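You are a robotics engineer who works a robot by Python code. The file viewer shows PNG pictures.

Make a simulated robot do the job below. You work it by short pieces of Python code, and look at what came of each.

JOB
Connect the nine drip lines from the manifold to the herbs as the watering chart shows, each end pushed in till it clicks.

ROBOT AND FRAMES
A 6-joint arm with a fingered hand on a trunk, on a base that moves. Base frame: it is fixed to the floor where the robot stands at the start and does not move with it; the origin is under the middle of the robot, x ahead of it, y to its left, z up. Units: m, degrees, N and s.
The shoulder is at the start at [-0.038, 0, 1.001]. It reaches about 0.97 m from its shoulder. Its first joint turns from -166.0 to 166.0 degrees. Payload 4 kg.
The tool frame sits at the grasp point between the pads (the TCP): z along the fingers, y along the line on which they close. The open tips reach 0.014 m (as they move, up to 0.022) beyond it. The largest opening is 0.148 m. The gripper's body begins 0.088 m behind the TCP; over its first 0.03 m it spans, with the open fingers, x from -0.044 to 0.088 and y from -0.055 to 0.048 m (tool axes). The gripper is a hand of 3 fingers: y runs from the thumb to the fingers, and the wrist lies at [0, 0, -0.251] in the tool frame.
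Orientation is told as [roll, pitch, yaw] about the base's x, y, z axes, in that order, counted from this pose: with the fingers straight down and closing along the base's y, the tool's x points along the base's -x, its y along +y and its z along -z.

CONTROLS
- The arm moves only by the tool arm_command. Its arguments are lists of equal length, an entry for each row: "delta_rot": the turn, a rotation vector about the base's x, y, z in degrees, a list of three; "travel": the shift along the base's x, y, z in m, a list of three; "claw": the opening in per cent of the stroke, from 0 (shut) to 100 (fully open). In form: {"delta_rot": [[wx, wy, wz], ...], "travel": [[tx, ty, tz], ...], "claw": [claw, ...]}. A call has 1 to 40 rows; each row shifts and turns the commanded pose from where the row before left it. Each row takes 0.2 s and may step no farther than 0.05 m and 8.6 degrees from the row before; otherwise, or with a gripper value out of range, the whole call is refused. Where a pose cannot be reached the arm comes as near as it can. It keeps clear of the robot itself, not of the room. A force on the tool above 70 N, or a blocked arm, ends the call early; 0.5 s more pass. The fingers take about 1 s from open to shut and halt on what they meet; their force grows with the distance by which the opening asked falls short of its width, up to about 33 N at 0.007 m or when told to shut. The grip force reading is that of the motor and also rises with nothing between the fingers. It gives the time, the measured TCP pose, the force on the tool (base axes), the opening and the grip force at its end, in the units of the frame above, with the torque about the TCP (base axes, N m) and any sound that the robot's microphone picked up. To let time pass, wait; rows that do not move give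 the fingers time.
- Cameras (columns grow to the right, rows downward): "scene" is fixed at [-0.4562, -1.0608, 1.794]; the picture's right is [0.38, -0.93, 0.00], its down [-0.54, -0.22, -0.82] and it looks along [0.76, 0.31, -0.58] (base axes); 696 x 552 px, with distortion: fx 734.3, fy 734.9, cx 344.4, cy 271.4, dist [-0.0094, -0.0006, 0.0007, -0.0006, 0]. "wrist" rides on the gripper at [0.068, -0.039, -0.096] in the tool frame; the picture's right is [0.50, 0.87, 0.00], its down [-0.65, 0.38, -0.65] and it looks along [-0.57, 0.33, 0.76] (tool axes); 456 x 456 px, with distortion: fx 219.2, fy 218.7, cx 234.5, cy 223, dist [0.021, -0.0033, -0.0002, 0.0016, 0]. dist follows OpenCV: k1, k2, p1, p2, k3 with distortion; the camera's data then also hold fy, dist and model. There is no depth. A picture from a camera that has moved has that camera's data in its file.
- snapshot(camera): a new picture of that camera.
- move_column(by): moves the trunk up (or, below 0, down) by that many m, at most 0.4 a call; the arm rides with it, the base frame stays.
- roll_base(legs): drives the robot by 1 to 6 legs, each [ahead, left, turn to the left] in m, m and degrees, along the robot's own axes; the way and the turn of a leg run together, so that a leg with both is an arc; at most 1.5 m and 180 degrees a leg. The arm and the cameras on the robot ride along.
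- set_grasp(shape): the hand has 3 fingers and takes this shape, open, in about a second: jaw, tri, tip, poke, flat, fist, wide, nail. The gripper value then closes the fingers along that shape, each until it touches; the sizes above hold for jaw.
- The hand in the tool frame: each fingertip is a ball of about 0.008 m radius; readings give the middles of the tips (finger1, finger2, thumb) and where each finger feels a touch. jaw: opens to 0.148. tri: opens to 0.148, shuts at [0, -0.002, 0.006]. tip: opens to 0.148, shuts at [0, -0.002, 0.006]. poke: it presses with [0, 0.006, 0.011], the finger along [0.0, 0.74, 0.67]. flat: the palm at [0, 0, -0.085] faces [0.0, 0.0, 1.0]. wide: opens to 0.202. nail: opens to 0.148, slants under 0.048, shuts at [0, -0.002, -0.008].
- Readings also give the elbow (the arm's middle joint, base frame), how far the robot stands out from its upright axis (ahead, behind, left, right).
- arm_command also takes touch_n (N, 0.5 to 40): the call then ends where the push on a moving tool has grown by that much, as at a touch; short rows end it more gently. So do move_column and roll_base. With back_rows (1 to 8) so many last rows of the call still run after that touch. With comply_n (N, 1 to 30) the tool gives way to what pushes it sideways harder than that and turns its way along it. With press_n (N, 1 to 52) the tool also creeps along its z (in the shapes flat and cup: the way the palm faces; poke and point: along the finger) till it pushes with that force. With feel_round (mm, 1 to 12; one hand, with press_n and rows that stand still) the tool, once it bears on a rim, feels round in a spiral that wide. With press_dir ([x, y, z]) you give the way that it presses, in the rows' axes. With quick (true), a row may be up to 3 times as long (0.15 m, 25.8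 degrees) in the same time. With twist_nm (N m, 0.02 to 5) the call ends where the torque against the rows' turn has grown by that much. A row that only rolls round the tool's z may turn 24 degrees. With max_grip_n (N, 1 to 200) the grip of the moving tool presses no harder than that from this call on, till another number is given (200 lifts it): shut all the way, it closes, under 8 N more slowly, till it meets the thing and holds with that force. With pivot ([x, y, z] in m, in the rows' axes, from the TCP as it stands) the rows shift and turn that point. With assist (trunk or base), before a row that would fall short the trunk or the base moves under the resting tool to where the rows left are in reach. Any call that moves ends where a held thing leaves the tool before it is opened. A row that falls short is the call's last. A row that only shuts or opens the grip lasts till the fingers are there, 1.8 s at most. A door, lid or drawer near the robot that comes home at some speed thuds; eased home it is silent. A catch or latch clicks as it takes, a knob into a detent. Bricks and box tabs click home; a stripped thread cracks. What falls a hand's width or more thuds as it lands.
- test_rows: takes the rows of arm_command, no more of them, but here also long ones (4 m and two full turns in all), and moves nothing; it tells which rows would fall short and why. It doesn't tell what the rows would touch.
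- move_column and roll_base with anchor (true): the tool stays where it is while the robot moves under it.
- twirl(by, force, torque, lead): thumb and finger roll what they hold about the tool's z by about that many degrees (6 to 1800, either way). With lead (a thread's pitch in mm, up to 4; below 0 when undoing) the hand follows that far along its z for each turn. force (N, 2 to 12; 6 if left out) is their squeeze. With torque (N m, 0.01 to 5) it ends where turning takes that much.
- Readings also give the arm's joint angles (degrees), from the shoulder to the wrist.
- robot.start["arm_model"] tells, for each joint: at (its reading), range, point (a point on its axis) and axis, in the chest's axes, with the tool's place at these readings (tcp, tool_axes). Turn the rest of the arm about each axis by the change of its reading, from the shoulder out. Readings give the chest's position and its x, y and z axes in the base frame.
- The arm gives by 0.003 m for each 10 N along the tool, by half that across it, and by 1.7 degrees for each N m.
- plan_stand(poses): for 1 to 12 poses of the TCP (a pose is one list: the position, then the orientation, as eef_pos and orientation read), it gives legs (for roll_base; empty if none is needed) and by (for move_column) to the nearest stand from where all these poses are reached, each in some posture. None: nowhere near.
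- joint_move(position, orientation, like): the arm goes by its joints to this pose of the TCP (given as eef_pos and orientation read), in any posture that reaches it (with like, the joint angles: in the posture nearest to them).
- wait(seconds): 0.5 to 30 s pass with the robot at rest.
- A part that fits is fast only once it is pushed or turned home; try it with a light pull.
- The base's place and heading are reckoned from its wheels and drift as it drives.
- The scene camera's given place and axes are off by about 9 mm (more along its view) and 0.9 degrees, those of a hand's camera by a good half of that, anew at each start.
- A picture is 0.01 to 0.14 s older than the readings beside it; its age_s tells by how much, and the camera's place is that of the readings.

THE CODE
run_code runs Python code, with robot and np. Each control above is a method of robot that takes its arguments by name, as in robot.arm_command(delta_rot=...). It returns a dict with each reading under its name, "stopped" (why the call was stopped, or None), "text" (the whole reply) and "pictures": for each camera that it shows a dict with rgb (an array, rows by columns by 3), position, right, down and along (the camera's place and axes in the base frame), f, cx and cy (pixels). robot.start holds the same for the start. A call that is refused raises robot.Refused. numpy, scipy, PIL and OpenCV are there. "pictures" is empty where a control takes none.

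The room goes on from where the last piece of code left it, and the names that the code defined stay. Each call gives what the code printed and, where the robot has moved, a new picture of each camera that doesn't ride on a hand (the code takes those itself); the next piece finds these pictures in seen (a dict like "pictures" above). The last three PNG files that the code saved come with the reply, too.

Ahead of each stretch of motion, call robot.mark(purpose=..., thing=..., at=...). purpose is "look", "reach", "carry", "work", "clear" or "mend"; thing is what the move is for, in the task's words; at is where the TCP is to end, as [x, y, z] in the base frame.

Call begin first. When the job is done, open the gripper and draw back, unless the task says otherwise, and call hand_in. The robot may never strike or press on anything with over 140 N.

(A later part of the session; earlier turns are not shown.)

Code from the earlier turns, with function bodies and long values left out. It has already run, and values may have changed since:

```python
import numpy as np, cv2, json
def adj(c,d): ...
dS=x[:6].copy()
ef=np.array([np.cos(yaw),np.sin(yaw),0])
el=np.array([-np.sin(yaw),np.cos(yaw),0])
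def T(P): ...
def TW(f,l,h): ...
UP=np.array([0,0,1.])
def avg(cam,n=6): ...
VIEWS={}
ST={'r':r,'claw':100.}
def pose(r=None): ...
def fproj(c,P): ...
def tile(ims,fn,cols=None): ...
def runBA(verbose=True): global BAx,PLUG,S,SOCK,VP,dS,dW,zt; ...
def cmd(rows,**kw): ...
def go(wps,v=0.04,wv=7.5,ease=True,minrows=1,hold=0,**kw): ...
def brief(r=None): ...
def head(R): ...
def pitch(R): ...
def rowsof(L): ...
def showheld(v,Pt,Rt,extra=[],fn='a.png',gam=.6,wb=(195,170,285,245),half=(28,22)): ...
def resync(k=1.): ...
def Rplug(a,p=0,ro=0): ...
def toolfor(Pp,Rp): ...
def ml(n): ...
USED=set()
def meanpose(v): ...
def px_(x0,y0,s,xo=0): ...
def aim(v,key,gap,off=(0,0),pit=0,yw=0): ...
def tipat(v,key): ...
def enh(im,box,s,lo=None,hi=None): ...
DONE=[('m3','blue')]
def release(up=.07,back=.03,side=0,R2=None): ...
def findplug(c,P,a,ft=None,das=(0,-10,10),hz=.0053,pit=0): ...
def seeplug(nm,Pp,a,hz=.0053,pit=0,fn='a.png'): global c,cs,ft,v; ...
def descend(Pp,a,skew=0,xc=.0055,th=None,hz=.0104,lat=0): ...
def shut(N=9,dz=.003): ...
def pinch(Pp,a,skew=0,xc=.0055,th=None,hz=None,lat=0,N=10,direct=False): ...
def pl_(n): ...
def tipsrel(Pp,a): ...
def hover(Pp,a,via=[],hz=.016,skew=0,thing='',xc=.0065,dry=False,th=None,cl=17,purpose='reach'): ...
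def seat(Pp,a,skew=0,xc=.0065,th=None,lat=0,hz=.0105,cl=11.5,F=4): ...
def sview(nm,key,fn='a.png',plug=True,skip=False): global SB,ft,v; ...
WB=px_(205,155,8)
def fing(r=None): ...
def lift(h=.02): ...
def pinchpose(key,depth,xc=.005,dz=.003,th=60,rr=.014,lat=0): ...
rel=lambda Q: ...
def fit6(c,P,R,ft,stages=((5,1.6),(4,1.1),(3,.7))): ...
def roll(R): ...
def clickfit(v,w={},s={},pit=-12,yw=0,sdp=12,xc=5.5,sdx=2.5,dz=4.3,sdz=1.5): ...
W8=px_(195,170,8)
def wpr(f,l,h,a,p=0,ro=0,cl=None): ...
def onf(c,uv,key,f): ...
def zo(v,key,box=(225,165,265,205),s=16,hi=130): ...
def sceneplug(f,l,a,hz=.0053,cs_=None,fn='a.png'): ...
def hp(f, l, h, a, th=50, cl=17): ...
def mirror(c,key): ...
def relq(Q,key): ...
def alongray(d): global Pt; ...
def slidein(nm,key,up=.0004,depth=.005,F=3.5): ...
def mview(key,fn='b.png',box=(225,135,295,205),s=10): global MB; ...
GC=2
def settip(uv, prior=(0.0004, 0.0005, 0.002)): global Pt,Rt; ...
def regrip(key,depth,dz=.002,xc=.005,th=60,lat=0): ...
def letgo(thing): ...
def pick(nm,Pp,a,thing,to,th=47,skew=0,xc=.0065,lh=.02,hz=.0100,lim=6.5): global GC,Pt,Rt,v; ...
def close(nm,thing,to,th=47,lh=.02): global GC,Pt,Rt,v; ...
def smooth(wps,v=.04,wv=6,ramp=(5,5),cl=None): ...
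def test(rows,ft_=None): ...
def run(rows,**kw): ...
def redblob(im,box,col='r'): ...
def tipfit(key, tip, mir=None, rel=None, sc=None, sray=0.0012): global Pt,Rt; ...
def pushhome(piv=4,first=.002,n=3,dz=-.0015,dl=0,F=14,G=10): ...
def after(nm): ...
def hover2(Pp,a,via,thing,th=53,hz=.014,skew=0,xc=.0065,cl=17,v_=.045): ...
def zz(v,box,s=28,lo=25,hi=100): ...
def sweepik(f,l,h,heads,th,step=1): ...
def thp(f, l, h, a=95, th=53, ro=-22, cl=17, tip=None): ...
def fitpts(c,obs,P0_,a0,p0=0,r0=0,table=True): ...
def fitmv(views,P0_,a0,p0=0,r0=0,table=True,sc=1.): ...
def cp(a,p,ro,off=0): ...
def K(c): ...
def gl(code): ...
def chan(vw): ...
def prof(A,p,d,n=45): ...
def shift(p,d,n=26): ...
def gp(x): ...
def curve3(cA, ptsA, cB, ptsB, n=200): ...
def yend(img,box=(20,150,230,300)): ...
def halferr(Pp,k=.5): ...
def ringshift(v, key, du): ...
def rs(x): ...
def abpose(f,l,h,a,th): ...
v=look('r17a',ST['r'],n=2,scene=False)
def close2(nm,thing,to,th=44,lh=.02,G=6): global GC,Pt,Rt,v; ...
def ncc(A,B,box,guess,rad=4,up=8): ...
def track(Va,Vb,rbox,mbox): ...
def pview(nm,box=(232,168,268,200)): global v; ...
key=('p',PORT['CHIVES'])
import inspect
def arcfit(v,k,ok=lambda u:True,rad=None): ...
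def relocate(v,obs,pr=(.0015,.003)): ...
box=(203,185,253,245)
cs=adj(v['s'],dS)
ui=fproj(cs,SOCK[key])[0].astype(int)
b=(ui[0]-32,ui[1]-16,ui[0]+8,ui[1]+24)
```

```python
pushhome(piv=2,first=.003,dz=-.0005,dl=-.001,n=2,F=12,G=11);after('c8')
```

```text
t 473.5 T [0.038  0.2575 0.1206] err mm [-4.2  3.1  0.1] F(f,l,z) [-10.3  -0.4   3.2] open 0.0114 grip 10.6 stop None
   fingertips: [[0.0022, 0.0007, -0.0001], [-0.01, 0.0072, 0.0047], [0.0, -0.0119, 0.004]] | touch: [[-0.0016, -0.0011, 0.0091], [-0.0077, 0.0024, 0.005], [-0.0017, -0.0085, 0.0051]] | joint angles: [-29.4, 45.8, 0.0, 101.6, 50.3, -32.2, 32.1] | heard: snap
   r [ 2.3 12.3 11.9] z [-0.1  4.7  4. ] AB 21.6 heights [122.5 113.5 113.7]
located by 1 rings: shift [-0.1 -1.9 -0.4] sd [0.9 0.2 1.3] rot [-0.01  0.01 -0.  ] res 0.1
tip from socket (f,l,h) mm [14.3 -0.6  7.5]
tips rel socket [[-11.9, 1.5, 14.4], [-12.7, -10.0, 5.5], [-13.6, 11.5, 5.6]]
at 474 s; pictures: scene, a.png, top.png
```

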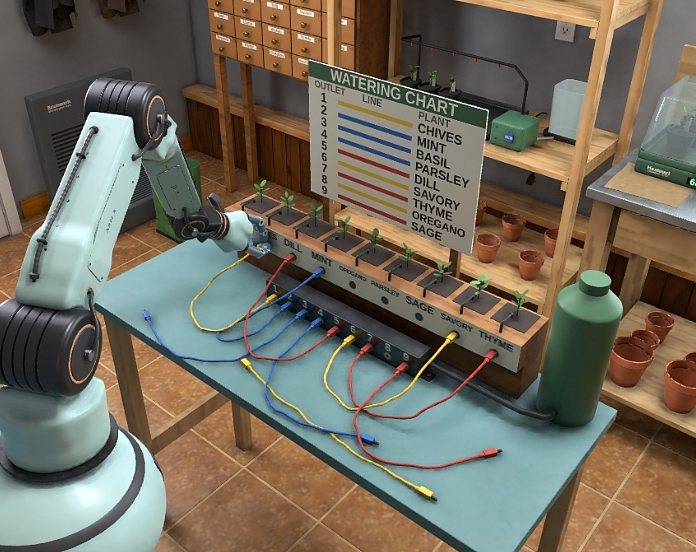

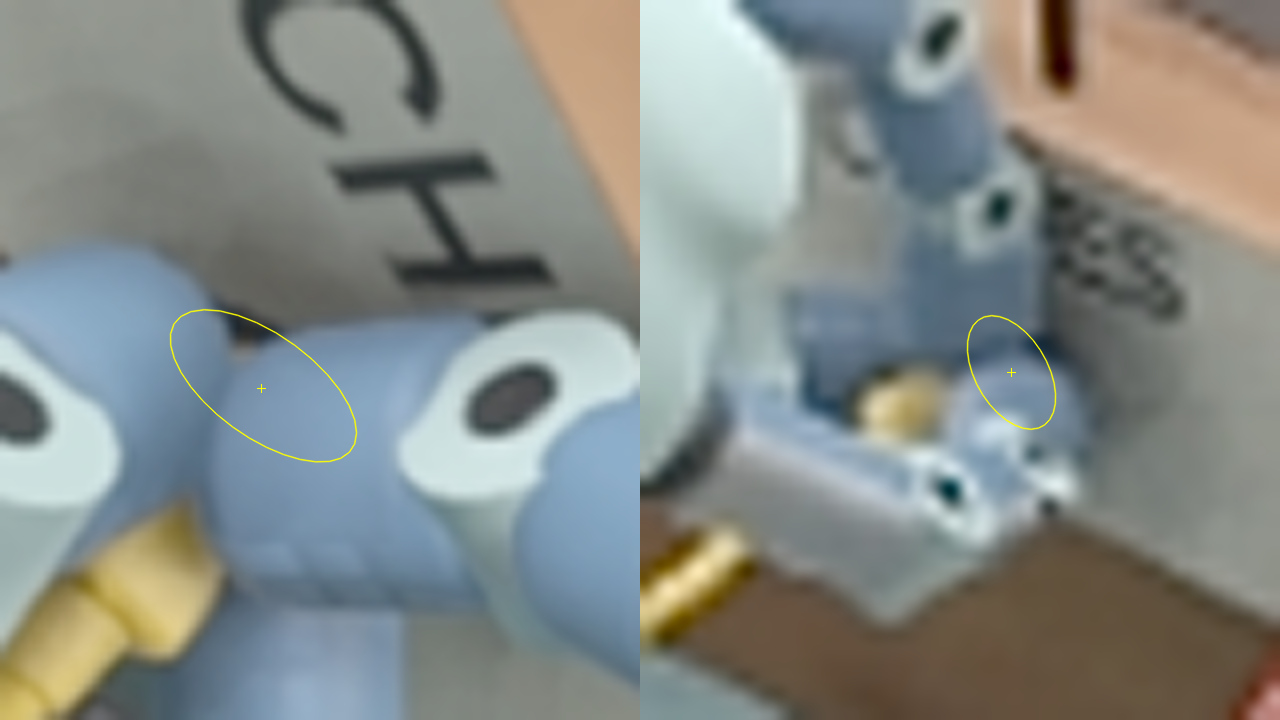

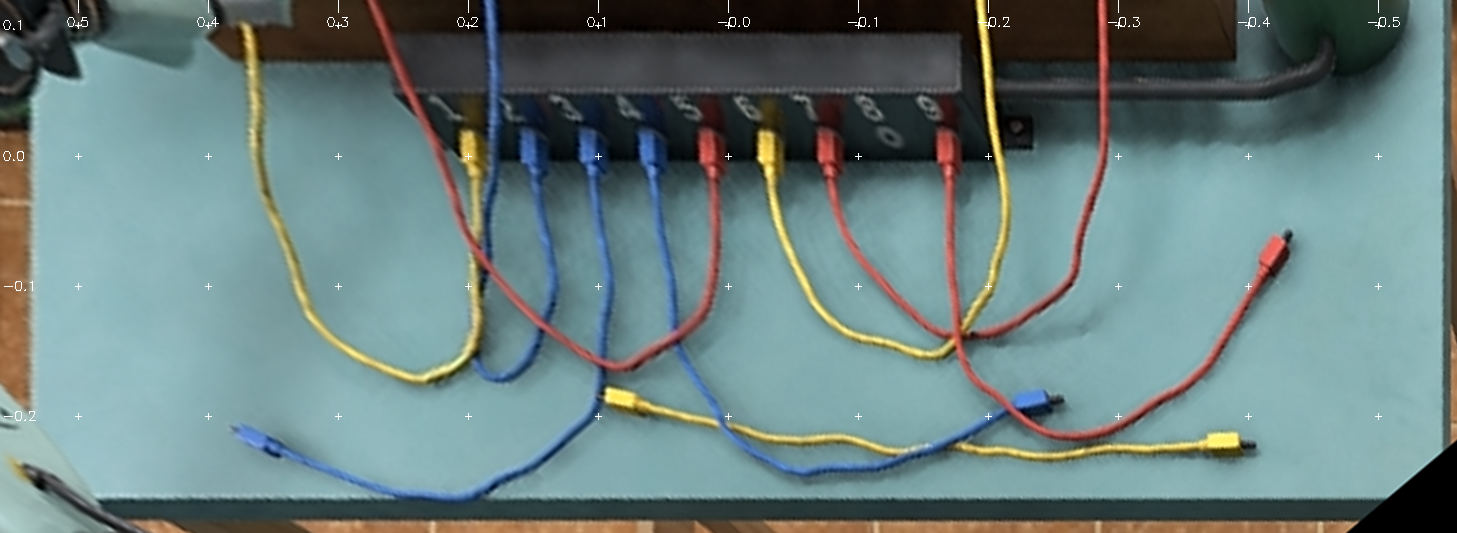

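```python
USED.add(key);DONE.append('CHIVES');print(DONE)
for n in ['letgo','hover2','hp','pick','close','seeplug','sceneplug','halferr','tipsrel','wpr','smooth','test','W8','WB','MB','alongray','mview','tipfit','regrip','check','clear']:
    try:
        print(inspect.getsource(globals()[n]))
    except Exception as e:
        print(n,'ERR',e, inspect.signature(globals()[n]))
```

```text
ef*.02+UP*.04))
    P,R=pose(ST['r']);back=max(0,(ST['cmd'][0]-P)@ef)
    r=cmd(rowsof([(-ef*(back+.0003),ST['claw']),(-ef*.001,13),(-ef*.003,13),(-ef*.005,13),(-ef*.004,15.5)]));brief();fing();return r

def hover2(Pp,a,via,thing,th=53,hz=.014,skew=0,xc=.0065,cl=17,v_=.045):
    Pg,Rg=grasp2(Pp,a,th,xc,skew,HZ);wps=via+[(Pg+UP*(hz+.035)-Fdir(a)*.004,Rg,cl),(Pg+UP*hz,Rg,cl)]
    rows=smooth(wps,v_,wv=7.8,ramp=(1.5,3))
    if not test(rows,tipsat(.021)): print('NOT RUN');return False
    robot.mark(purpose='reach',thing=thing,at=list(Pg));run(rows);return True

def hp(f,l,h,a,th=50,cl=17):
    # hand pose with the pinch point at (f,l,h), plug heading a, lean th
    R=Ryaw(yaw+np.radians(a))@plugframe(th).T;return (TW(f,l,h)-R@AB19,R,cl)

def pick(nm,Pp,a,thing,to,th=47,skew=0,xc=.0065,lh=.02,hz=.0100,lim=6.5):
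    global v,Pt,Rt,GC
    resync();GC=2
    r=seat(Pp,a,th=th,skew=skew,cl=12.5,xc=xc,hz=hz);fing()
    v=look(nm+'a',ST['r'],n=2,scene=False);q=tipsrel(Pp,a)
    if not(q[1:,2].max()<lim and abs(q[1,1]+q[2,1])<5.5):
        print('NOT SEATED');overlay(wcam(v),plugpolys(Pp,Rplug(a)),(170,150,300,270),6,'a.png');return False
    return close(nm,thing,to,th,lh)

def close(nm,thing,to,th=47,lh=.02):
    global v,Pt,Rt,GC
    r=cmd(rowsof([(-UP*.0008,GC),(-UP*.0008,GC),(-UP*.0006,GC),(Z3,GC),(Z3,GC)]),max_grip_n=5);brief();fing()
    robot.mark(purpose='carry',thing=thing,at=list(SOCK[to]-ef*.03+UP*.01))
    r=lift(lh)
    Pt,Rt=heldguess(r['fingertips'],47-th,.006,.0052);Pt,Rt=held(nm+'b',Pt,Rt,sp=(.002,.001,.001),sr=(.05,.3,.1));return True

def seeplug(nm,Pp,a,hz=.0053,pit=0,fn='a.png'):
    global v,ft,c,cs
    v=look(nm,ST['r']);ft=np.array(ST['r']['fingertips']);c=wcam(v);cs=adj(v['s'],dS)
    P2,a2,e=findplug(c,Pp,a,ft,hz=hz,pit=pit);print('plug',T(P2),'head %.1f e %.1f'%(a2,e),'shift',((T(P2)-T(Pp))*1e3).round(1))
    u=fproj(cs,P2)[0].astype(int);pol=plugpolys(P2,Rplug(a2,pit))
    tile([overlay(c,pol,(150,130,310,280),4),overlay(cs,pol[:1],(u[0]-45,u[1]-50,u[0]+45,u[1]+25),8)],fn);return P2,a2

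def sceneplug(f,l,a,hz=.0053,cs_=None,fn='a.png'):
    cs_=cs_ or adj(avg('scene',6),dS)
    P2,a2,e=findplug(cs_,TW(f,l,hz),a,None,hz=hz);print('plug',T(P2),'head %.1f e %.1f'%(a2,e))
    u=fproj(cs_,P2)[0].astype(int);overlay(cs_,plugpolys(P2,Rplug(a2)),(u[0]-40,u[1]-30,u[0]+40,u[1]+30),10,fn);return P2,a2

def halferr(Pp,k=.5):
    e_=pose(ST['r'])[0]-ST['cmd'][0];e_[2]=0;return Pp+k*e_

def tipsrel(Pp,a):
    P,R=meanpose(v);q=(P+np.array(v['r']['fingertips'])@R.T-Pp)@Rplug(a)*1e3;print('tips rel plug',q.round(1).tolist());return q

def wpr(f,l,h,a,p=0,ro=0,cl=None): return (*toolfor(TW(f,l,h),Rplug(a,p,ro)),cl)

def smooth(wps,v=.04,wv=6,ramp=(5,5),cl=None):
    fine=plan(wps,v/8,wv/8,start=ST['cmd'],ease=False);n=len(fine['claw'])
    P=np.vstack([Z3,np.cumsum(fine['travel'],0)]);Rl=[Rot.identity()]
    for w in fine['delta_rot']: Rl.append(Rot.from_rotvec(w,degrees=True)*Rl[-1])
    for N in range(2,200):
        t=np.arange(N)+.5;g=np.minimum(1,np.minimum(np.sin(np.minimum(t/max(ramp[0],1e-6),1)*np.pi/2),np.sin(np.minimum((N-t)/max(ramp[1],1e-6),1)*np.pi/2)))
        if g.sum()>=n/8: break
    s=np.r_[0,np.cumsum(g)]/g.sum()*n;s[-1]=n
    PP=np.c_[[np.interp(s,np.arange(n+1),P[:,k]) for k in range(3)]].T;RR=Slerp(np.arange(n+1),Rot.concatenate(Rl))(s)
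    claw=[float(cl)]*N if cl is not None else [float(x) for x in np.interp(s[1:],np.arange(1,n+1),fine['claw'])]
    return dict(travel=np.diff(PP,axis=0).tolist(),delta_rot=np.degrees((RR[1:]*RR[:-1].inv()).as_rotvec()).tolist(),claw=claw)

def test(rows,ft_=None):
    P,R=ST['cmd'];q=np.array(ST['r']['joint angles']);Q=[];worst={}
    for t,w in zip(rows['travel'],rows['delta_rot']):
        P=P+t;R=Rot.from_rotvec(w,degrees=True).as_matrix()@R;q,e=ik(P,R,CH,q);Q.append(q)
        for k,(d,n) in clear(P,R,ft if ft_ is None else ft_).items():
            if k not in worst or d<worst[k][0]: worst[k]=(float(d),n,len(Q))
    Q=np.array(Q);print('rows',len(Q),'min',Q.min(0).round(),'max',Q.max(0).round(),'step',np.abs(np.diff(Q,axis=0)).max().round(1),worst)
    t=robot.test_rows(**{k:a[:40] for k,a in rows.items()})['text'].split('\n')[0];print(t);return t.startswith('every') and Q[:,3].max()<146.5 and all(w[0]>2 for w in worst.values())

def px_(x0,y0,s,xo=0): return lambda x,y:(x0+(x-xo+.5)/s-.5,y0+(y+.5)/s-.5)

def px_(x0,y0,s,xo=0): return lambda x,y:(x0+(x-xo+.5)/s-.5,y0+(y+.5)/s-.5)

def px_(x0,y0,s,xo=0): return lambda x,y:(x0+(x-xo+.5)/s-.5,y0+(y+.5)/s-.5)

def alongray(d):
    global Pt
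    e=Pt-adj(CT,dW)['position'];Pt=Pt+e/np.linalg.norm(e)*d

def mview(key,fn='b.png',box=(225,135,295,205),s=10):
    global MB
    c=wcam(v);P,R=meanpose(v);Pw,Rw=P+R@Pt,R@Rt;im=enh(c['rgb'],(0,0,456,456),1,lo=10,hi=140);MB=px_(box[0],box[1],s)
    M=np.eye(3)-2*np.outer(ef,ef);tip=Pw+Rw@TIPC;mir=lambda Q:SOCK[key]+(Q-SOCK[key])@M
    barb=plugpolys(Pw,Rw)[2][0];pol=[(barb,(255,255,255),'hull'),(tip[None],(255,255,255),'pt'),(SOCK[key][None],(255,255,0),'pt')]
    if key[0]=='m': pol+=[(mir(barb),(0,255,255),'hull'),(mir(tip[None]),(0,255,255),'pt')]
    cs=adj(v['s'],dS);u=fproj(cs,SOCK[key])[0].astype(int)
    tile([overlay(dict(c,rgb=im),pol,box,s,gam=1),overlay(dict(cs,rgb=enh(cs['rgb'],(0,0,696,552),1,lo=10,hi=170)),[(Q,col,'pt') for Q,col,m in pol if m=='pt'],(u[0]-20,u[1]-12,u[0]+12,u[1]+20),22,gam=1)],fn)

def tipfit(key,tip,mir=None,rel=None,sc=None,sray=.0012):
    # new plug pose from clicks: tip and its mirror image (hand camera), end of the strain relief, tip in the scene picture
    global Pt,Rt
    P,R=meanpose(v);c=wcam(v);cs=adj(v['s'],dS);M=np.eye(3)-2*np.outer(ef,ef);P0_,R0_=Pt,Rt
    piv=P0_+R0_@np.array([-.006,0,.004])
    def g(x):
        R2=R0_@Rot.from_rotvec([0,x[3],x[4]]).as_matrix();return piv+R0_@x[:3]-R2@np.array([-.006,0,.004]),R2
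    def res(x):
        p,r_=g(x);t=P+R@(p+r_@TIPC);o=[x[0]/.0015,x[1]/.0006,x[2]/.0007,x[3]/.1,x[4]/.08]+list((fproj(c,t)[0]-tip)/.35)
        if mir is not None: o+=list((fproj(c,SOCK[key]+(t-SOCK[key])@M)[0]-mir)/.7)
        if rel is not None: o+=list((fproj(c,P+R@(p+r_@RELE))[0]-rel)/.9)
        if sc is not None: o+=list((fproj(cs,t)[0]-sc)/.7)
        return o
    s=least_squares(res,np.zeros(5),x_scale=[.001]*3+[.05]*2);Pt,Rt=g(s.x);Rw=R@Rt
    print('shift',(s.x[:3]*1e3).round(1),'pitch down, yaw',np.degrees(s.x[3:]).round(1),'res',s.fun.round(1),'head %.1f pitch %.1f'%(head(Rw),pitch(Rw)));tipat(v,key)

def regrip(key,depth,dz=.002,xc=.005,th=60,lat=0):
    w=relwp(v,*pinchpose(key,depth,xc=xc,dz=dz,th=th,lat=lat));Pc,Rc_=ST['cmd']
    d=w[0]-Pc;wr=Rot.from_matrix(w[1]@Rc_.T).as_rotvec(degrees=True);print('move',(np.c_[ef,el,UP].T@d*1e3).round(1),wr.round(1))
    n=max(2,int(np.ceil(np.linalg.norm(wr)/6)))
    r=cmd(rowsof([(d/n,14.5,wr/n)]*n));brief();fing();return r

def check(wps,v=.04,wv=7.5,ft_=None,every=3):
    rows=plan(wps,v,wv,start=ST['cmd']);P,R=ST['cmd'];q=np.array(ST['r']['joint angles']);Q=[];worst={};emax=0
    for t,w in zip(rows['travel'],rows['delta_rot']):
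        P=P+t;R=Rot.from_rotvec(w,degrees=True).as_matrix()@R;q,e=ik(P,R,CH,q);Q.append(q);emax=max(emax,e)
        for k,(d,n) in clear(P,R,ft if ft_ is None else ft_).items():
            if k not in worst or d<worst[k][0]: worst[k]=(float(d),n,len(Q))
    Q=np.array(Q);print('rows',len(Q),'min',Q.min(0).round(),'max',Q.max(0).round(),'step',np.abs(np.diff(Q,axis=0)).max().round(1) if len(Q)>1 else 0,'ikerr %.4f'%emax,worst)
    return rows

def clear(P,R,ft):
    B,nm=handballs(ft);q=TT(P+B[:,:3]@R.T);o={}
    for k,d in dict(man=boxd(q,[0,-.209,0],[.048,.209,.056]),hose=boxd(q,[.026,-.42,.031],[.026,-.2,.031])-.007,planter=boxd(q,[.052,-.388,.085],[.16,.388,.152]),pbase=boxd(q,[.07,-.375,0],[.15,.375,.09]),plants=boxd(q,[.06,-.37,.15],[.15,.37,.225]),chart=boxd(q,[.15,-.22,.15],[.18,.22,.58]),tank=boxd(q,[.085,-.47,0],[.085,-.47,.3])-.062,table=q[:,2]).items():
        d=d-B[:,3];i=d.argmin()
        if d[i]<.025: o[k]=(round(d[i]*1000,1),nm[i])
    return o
at 474 s; pictures: none, as the robot has not moved
```

```python
v['s']=avg('scene',10)
Pp,a=sceneplug(-.216,.362,65,cs_=adj(v['s'],dS));print(T(Pp),a)
```

```text
plug [-0.2193  0.3605  0.0053] head 66.7 e 7.1
[-0.2193  0.3605  0.0053] 66.73395964592147
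at 474 s; pictures: a.png
```

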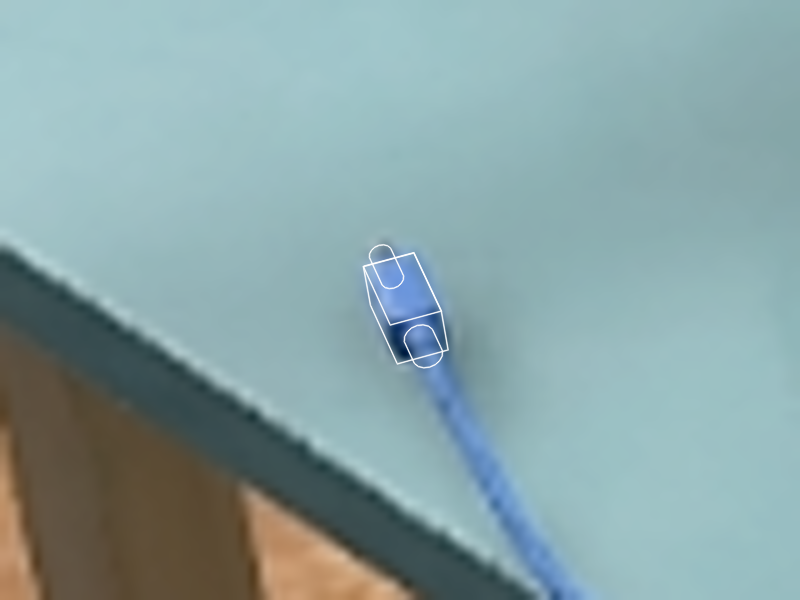

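```python
Pp=Pp+el*.0035-ef*.001;key=('p',0);thing='blue line 3 end for BASIL'
letgo('yellow line 1 end in CHIVES')
ok=hover2(Pp,a,[hp(-.005,.258,.145,0,40),hp(-.12,.31,.13,35,44)],thing,th=44)
if ok: Pp,a=seeplug('e0',Pp,a);tipsrel(Pp,a)
```

```text
t 475.1 T [0.0243 0.2569 0.1184] err mm [ 0.   1.2 -2.1] F(f,l,z) [ 0.3 -0.3  0. ] open 0.0225 grip 0.1 stop None
   fingertips: [[0.014, 0.008, 0.0043], [-0.0162, 0.0107, 0.0061], [0.0001, -0.019, 0.005]] | joint angles: [-30.3, 45.0, 0.0, 104.3, 49.1, -34.0, 34.5]
   r [16.1 19.4 19. ] z [4.3 6.1 5. ] AB 33.9 heights [128.6 107.5 108.2]
rows 14 min [-31.  31.   0. 103. -39. -40.   5.] max [-30.  47.   0. 130.  78. -19.  67.] step 21.9 {'planter': (5.6, 'f12', 1), 'plants': (14.9, 'f12', 1), 'table': (13.5, 'f22', 14)}
every row is in reach
t 478.3 T [-0.2206  0.3634  0.0336] err mm [ 1.   2.  -0.1] F(f,l,z) [-0.1  0.5  0.4] open 0.0263 grip 0.0 stop None
   fingertips: [[0.0186, 0.0103, 0.0056], [-0.0188, 0.0096, 0.0055], [-0.0003, -0.02, 0.0063]] | joint angles: [-31.1, 46.8, 0.0, 125.9, -36.0, -40.2, 60.3]
   r [21.3 21.1 20. ] z [5.6 5.5 6.3] AB 34.9 heights [44.3 21.4 22.3]
plug [-0.2201  0.364   0.0053] head 68.9 e 8.5 shift [ 0.1 -0.  -0. ]
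tips rel plug [[17.9, 0.5, 37.6], [-6.5, -16.2, 14.6], [-3.6, 18.6, 15.5]]
at 478 s; pictures: scene, a.png
```

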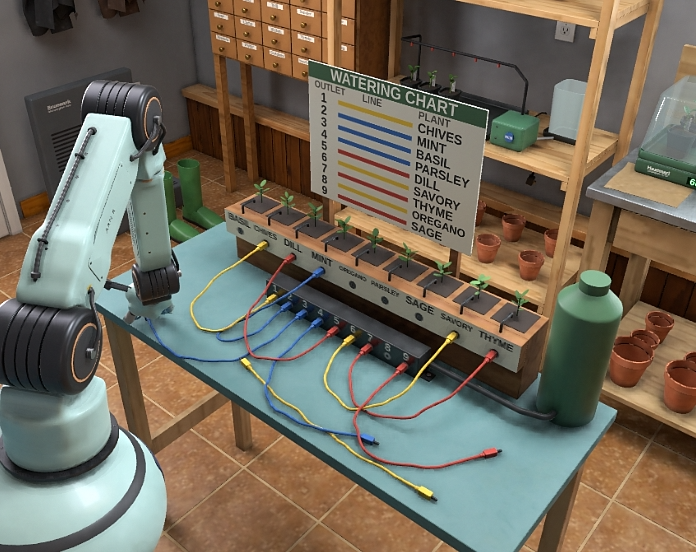

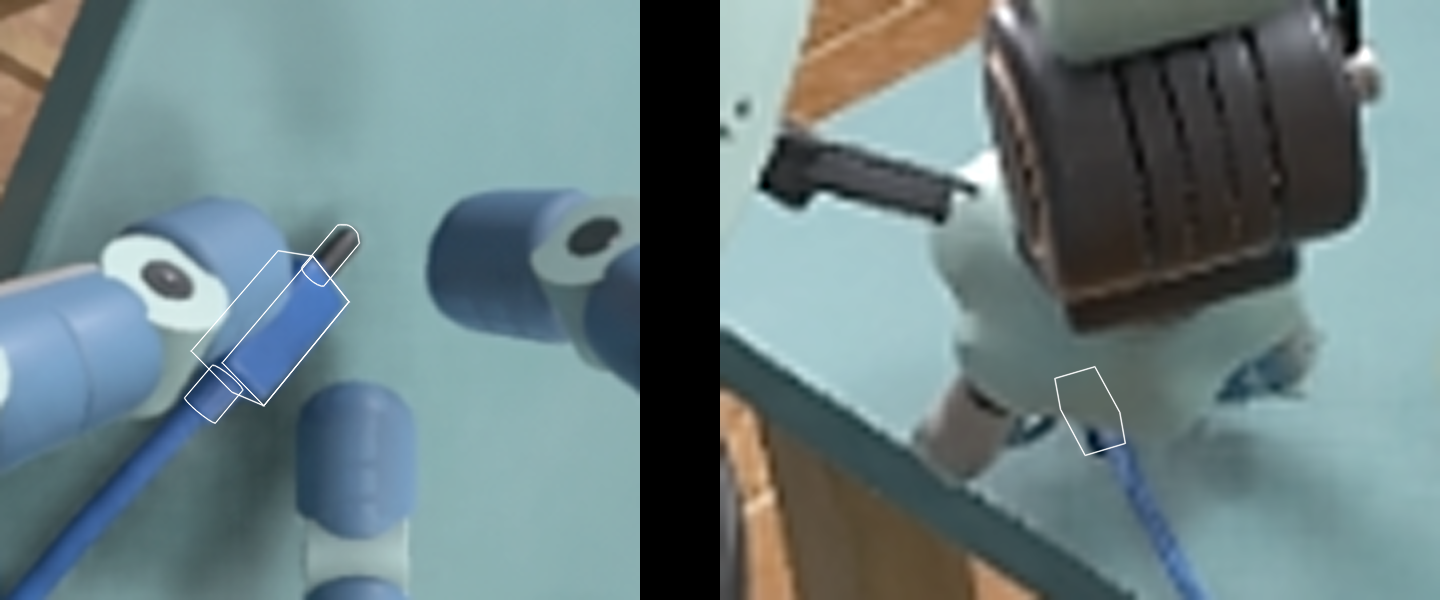

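```python
ok=pick('e1',halferr(Pp),a,thing,key,th=44);print(ok)
```

```text
t 480.6 T [-0.2217  0.3604  0.0202] err mm [0. 0. 0.] F(f,l,z) [-0.5  0.7  2.4] open 0.0182 grip 0.5 stop None
   fingertips: [[0.0129, 0.0075, 0.0047], [-0.0131, 0.0077, 0.0054], [0.0006, -0.015, 0.0055]] | touch: [-, [-0.012, 0.0021, 0.0085], [-0.0042, -0.0142, 0.0113]] | joint angles: [-29.9, 49.1, 0.0, 124.4, -38.9, -41.0, 59.9]
   r [14.9 15.2 15. ] z [4.7 5.4 5.5] AB 26.5 heights [27.2 10.9 11.7]
tips rel plug [[9.2, -1.4, 21.1], [-6.4, -14.1, 4.7], [-5.9, 12.3, 5.5]]
t 481.8 T [-0.2219  0.3604  0.0188] err mm [-0.2  0.1  0.8] F(f,l,z) [-2.8  0.8  7.6] open 0.0172 grip 4.6 stop None
   fingertips: [[0.0076, 0.0051, 0.0022], [-0.0114, 0.0077, 0.0045], [-0.0002, -0.0142, 0.0039]] | touch: [-, [-0.0079, 0.0023, 0.0044], [-0.0045, -0.0127, 0.0101]] | joint angles: [-29.9, 49.3, 0.0, 124.2, -39.2, -41.1, 60.1]
   r [ 9.1 13.8 14.2] z [2.2 4.5 3.9] AB 24.6 heights [23.6 11.1 11.2]
t 483.1 T [-0.2208  0.3591  0.036 ] err mm [ 0.4 -1.5 -2. ] F(f,l,z) [ 0.4 -0.5 -0.7] open 0.0136 grip 4.9 stop None
   fingertips: [[0.0081, 0.0057, 0.0031], [-0.011, 0.006, 0.005], [-0.0004, -0.0148, 0.0064]] | touch: [-, [-0.0081, 0.001, 0.0059], [-0.003, -0.0094, 0.0054]] | joint angles: [-30.0, 46.2, 0.0, 125.5, -40.1, -39.5, 61.6]
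   r [ 9.9 12.5 14.8] z [3.1 5.  6.4] AB 23.4 heights [40.6 27.7 26.3]
fit e 10.2 [ 0.2352 -0.1409] in hand [ 6.2  0.7 -3.4] rpy [-2.2 -1.4 -8.8] tips [  6.   -2.1  18.8  -2.6 -12.5   5.2  -5.9  10.7   4.7]
held at [-0.2206  0.3619  0.0221] head 60.1 pitch -1.5 roll -2.5
True
at 483 s; pictures: scene, a.png
```

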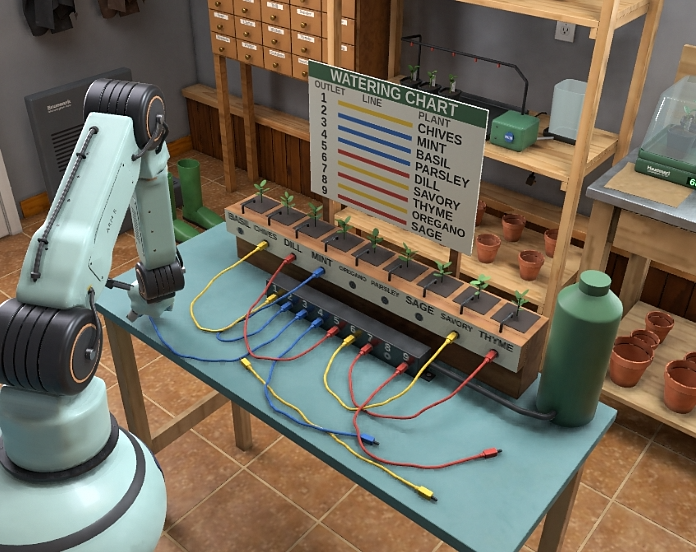

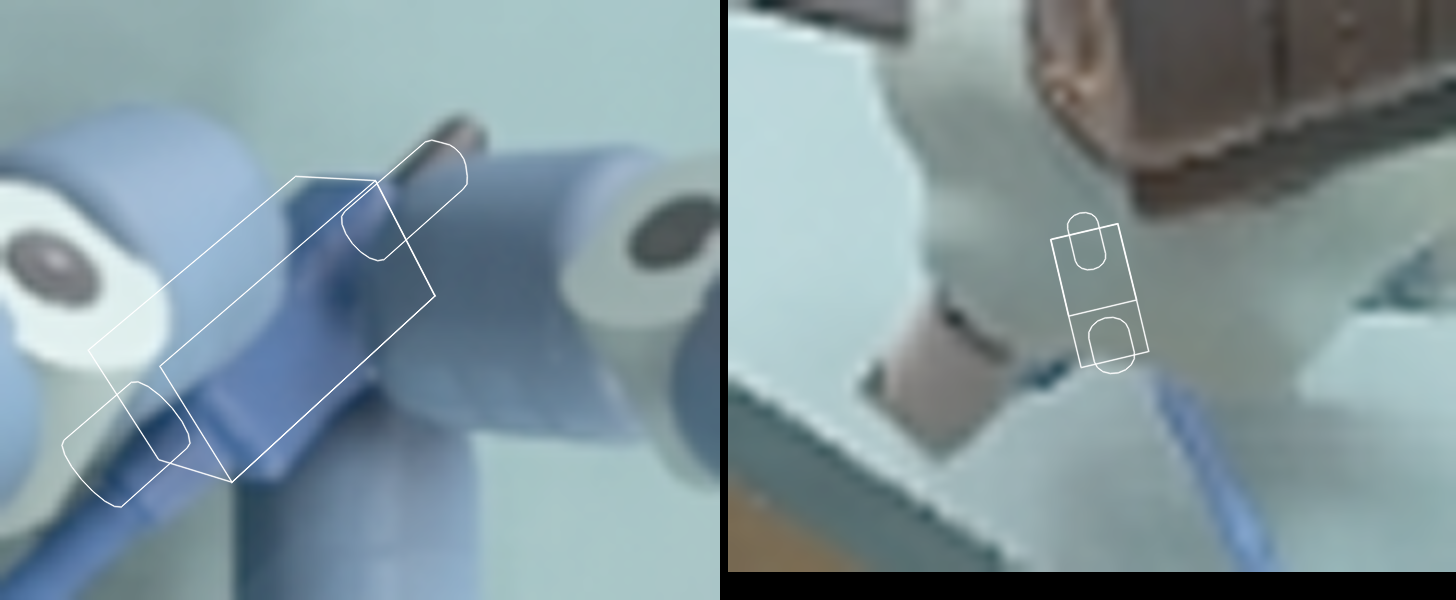

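```python
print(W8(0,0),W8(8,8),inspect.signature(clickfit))
Pt,Rt=clickfit(v,w=dict(tip=W8(471,127),rel=W8(128,508),rrt=W8(272,484),rlt=W8(198,392),flt=W8(376,183),flb=W8(300,183)),pit=3,dz=4.8,sdz=.7)[:2]
showheld(v,Pt,Rt)
```

```text
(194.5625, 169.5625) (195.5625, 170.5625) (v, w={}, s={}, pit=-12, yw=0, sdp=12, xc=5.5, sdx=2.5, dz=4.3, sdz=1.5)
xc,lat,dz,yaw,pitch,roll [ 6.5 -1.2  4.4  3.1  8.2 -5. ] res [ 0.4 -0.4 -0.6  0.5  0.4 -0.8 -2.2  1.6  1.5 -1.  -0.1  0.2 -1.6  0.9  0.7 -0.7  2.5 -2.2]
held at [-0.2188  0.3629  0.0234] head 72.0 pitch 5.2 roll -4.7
at 483 s; pictures: a.png
```

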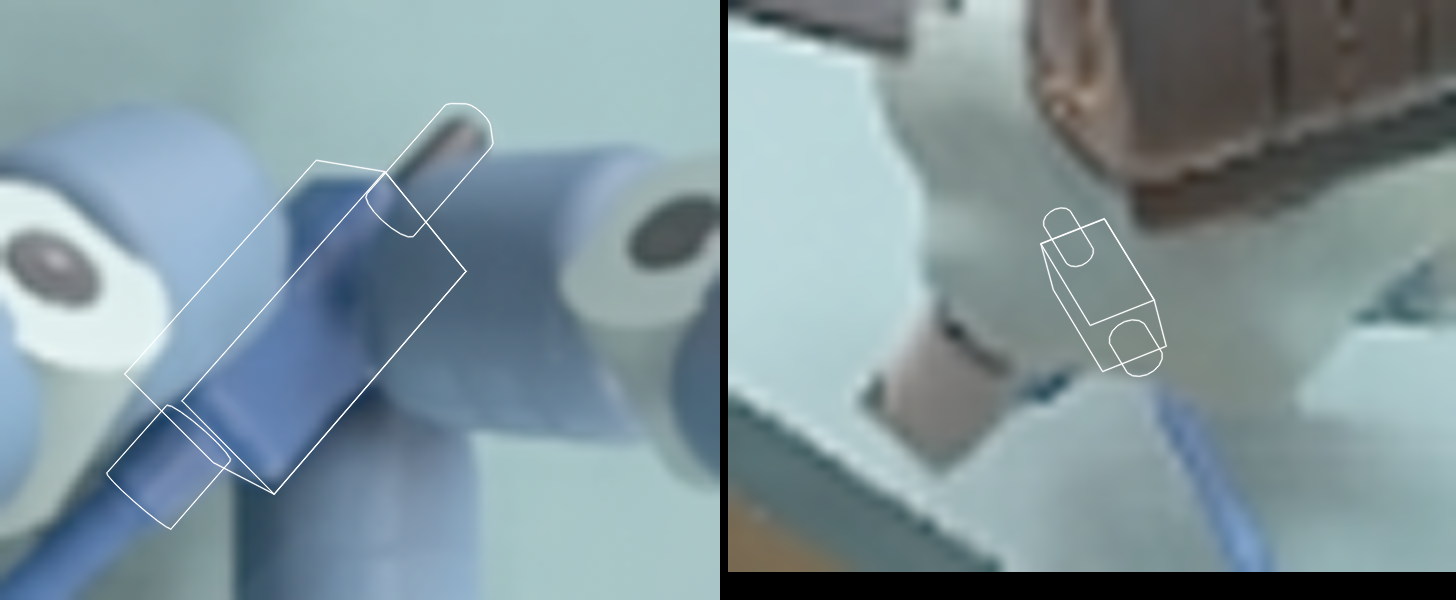

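```python
resync();S=T(SOCK[key]);print(S)
rows=smooth([wpr(-.19,.375,.06,55,5),wpr(-.11,.365,.10,20,3),wpr(-.03,S[1]+.001,S[2],0,3),wpr(S[0]-.032,S[1],S[2],0,3)],.028,cl=GC)
if test(rows):
    robot.mark(purpose='carry',thing=thing,at=list(toolfor(TW(S[0]-.032,S[1],S[2]),Rplug(0,3))[0]));run(rows,max_grip_n=6.5);pview('e2',box=(238,160,274,192))
```

```text
[0.0517 0.3386 0.1075]
rows 18 min [-41.  37.   0.  91. -40. -39.   3.] max [-30.  47.   0. 126.  89. -23.  70.] step 13.6 {'table': (19.7, 'th2', 1), 'planter': (16.1, 'f11', 18), 'plants': (24.2, 'f11', 18)}
every row is in reach
t 487.0 T [0.0153 0.3389 0.1199] err mm [-0.   1.1 -0.5] F(f,l,z) [-0.2 -0.2 -0.1] open 0.0139 grip 6.8 stop None
   fingertips: [[0.0048, 0.0027, 0.0018], [-0.0112, 0.0057, 0.0049], [0.0003, -0.014, 0.005]] | touch: [[0.0007, 0.0064, 0.011], [-0.0085, 0.0017, 0.0049], [-0.0031, -0.0089, 0.0057]] | joint angles: [-35.7, 46.5, 0.0, 91.7, 88.2, -23.4, 3.3]
   r [ 5.5 12.6 14. ] z [1.8 4.9 5. ] AB 22.8 heights [122.2 110.7 112.9]
located by 1 rings: shift [ 0.2 -2.   1. ] sd [0.6 0.9 1.3] rot [-0.01 -0.01 -0.01] res 0.1
tip from socket (f,l,h) mm [-9.3 -1.4  1.8]
at 487 s; pictures: scene, a.png, b.png
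```

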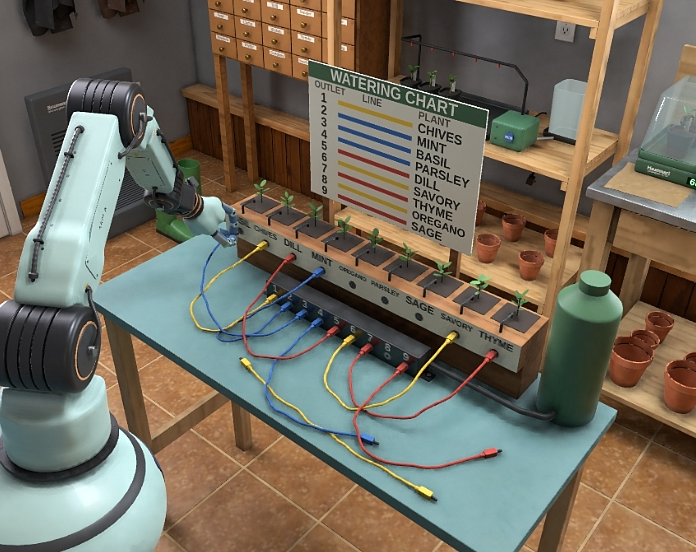

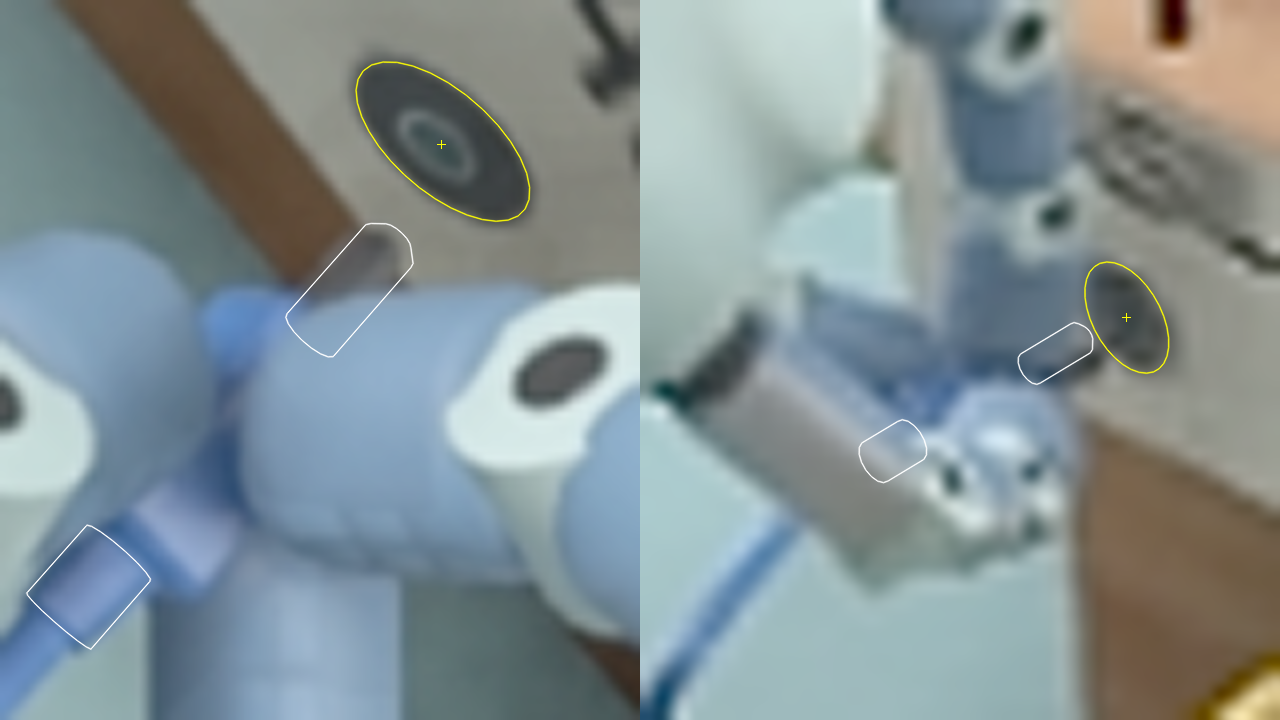

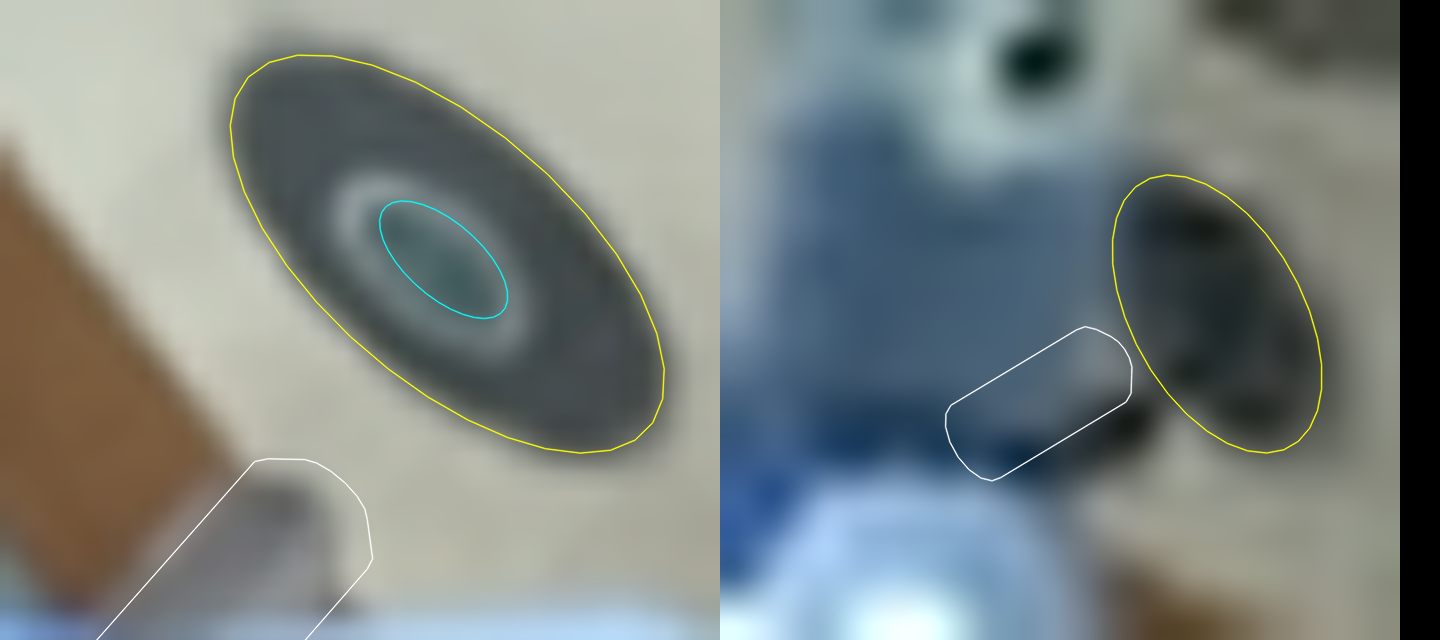

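```python
print(WB(0,0))
ui=fproj(adj(v['s'],dS),SOCK[key])[0].astype(int);PW=px_(238,160,20);PS=px_(ui[0]-11,ui[1]-7,40,720)
Pa,Ra=clickfit(v,w=dict(tip=PW(292,512),rel=WB(62,622),rrt=WB(203,592),rlt=WB(132,505),flb=WB(222,292)),pit=3,dz=4.8,sdz=.7)[:2]
Pb,Rb=clickfit(v,w=dict(tip=PW(292,512),rel=WB(62,622),rrt=WB(203,592),rlt=WB(132,505),flb=WB(222,292)),s=dict(tip=PS(1122,398)),pit=3,dz=4.8,sdz=.7)[:2]
Pt,Rt=Pa,Ra;tipat(v,key);Pt,Rt=Pb,Rb;tipat(v,key)
P,R=meanpose(v);print(head(R@Rt),pitch(R@Rt));pview('e3',box=(238,160,274,192))
```

```text
(204.5625, 154.5625)
xc,lat,dz,yaw,pitch,roll [ 5.2 -1.   4.5  1.9  3.4 -2.1] res [-0.1 -0.1 -0.4  0.3  0.  -0.4 -1.3  0.8  1.1 -1.   0.1  0.6 -1.2  0.5  1.8 -1.5]
xc,lat,dz,yaw,pitch,roll [ 5.1 -1.1  4.7  1.7  3.2 -2.2] res [-0.2 -0.2 -0.2  0.3  0.  -0.4 -1.3  1.   1.2 -1.1  0.2  0.5 -1.1  0.4  1.8 -1.4 -0.9 -0. ]
tip from socket (f,l,h) mm [-8.6 -1.5 -0. ]
tip from socket (f,l,h) mm [-8.6 -1.7 -0.3]
-0.9107298027045734 -2.0025720394418496
located by 1 rings: shift [ 0.2 -2.   1. ] sd [0.6 0.9 1.3] rot [-0.01 -0.01 -0.01] res 0.1
tip from socket (f,l,h) mm [-8.6 -1.7 -0.3]
at 487 s; pictures: a.png, b.png
```

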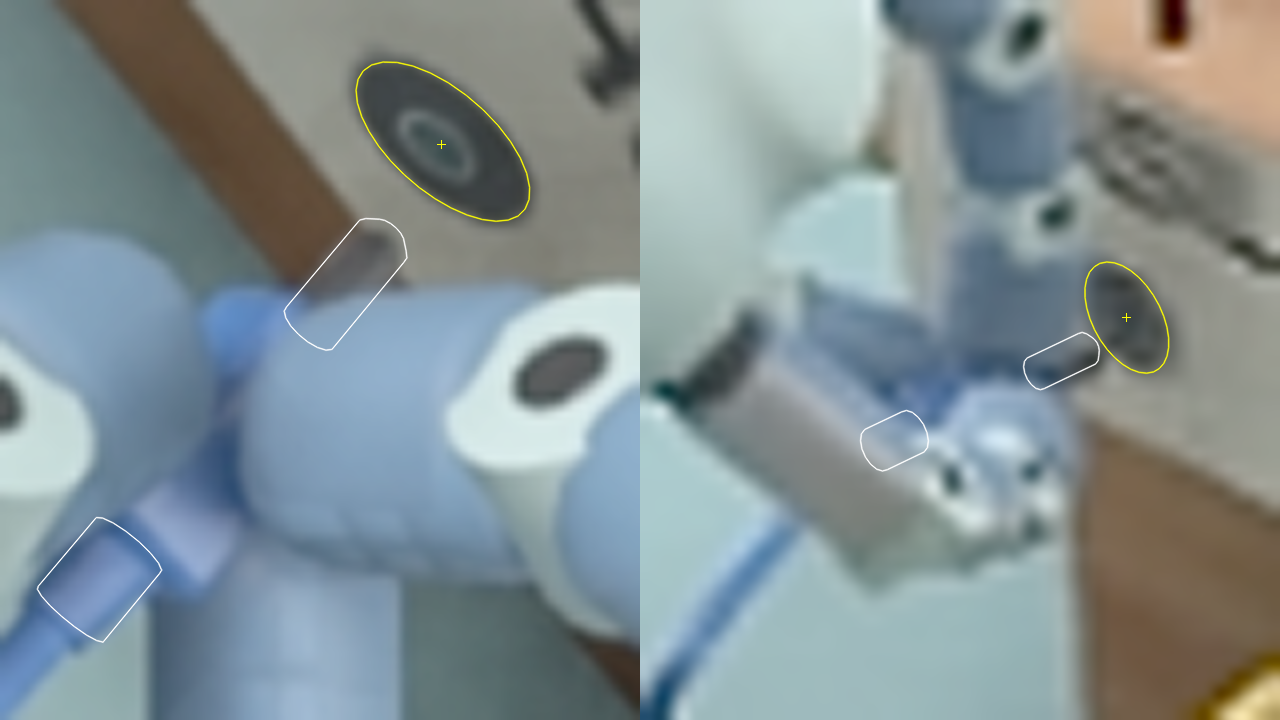

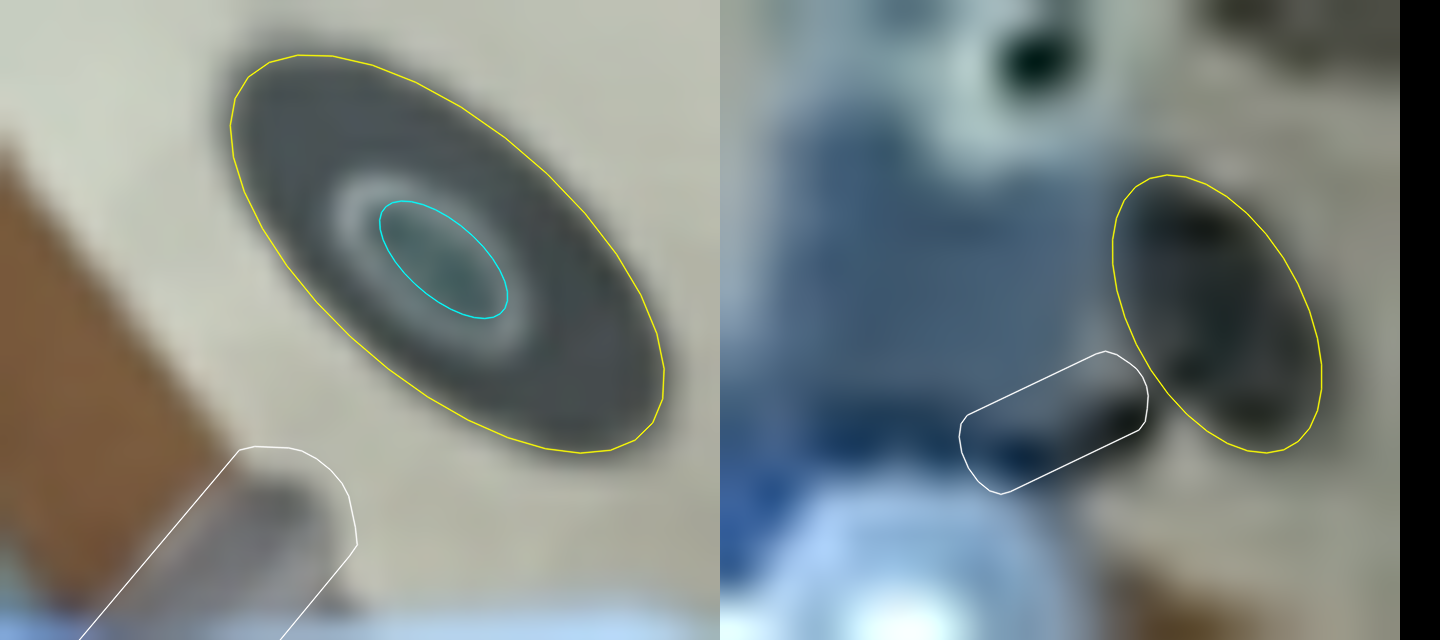

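```python
alongray(.0004);tipat(v,key)
w=aim(v,key,.003,pit=1)
robot.mark(purpose='work',thing='blue line 3 end into BASIL',at=list(w[0]+ef*.013))
go([(w[0],w[1],GC)],v=.004,wv=3);brief();fing();pview('e4',box=(238,164,274,196))
```

```text
tip from socket (f,l,h) mm [-8.4 -1.9 -0.6]
t 488.2 T [0.0193 0.34   0.1193] err mm [-0.9  0.9 -0.3] F(f,l,z) [ 0.4  0.2 -0.4] open 0.0143 grip 6.3 stop None
   fingertips: [[0.0053, 0.0027, 0.0007], [-0.0112, 0.0057, 0.0049], [0.0003, -0.014, 0.005]] | touch: [-, [-0.0085, 0.0007, 0.0051], [-0.0025, -0.0085, 0.0053]] | joint angles: [-35.8, 47.2, 0.0, 92.8, 77.5, -24.6, 13.1]
   r [ 5.9 12.6 14. ] z [0.7 4.9 5. ] AB 22.8 heights [123.  110.  112.3]
located by 1 rings: shift [-0.1 -1.6  0.7] sd [0.6 0.9 1.3] rot [-0.01 -0.   -0.01] res 0.1
tip from socket (f,l,h) mm [-4.1  0.5 -0.5]
at 488 s; pictures: scene, a.png, b.png
```

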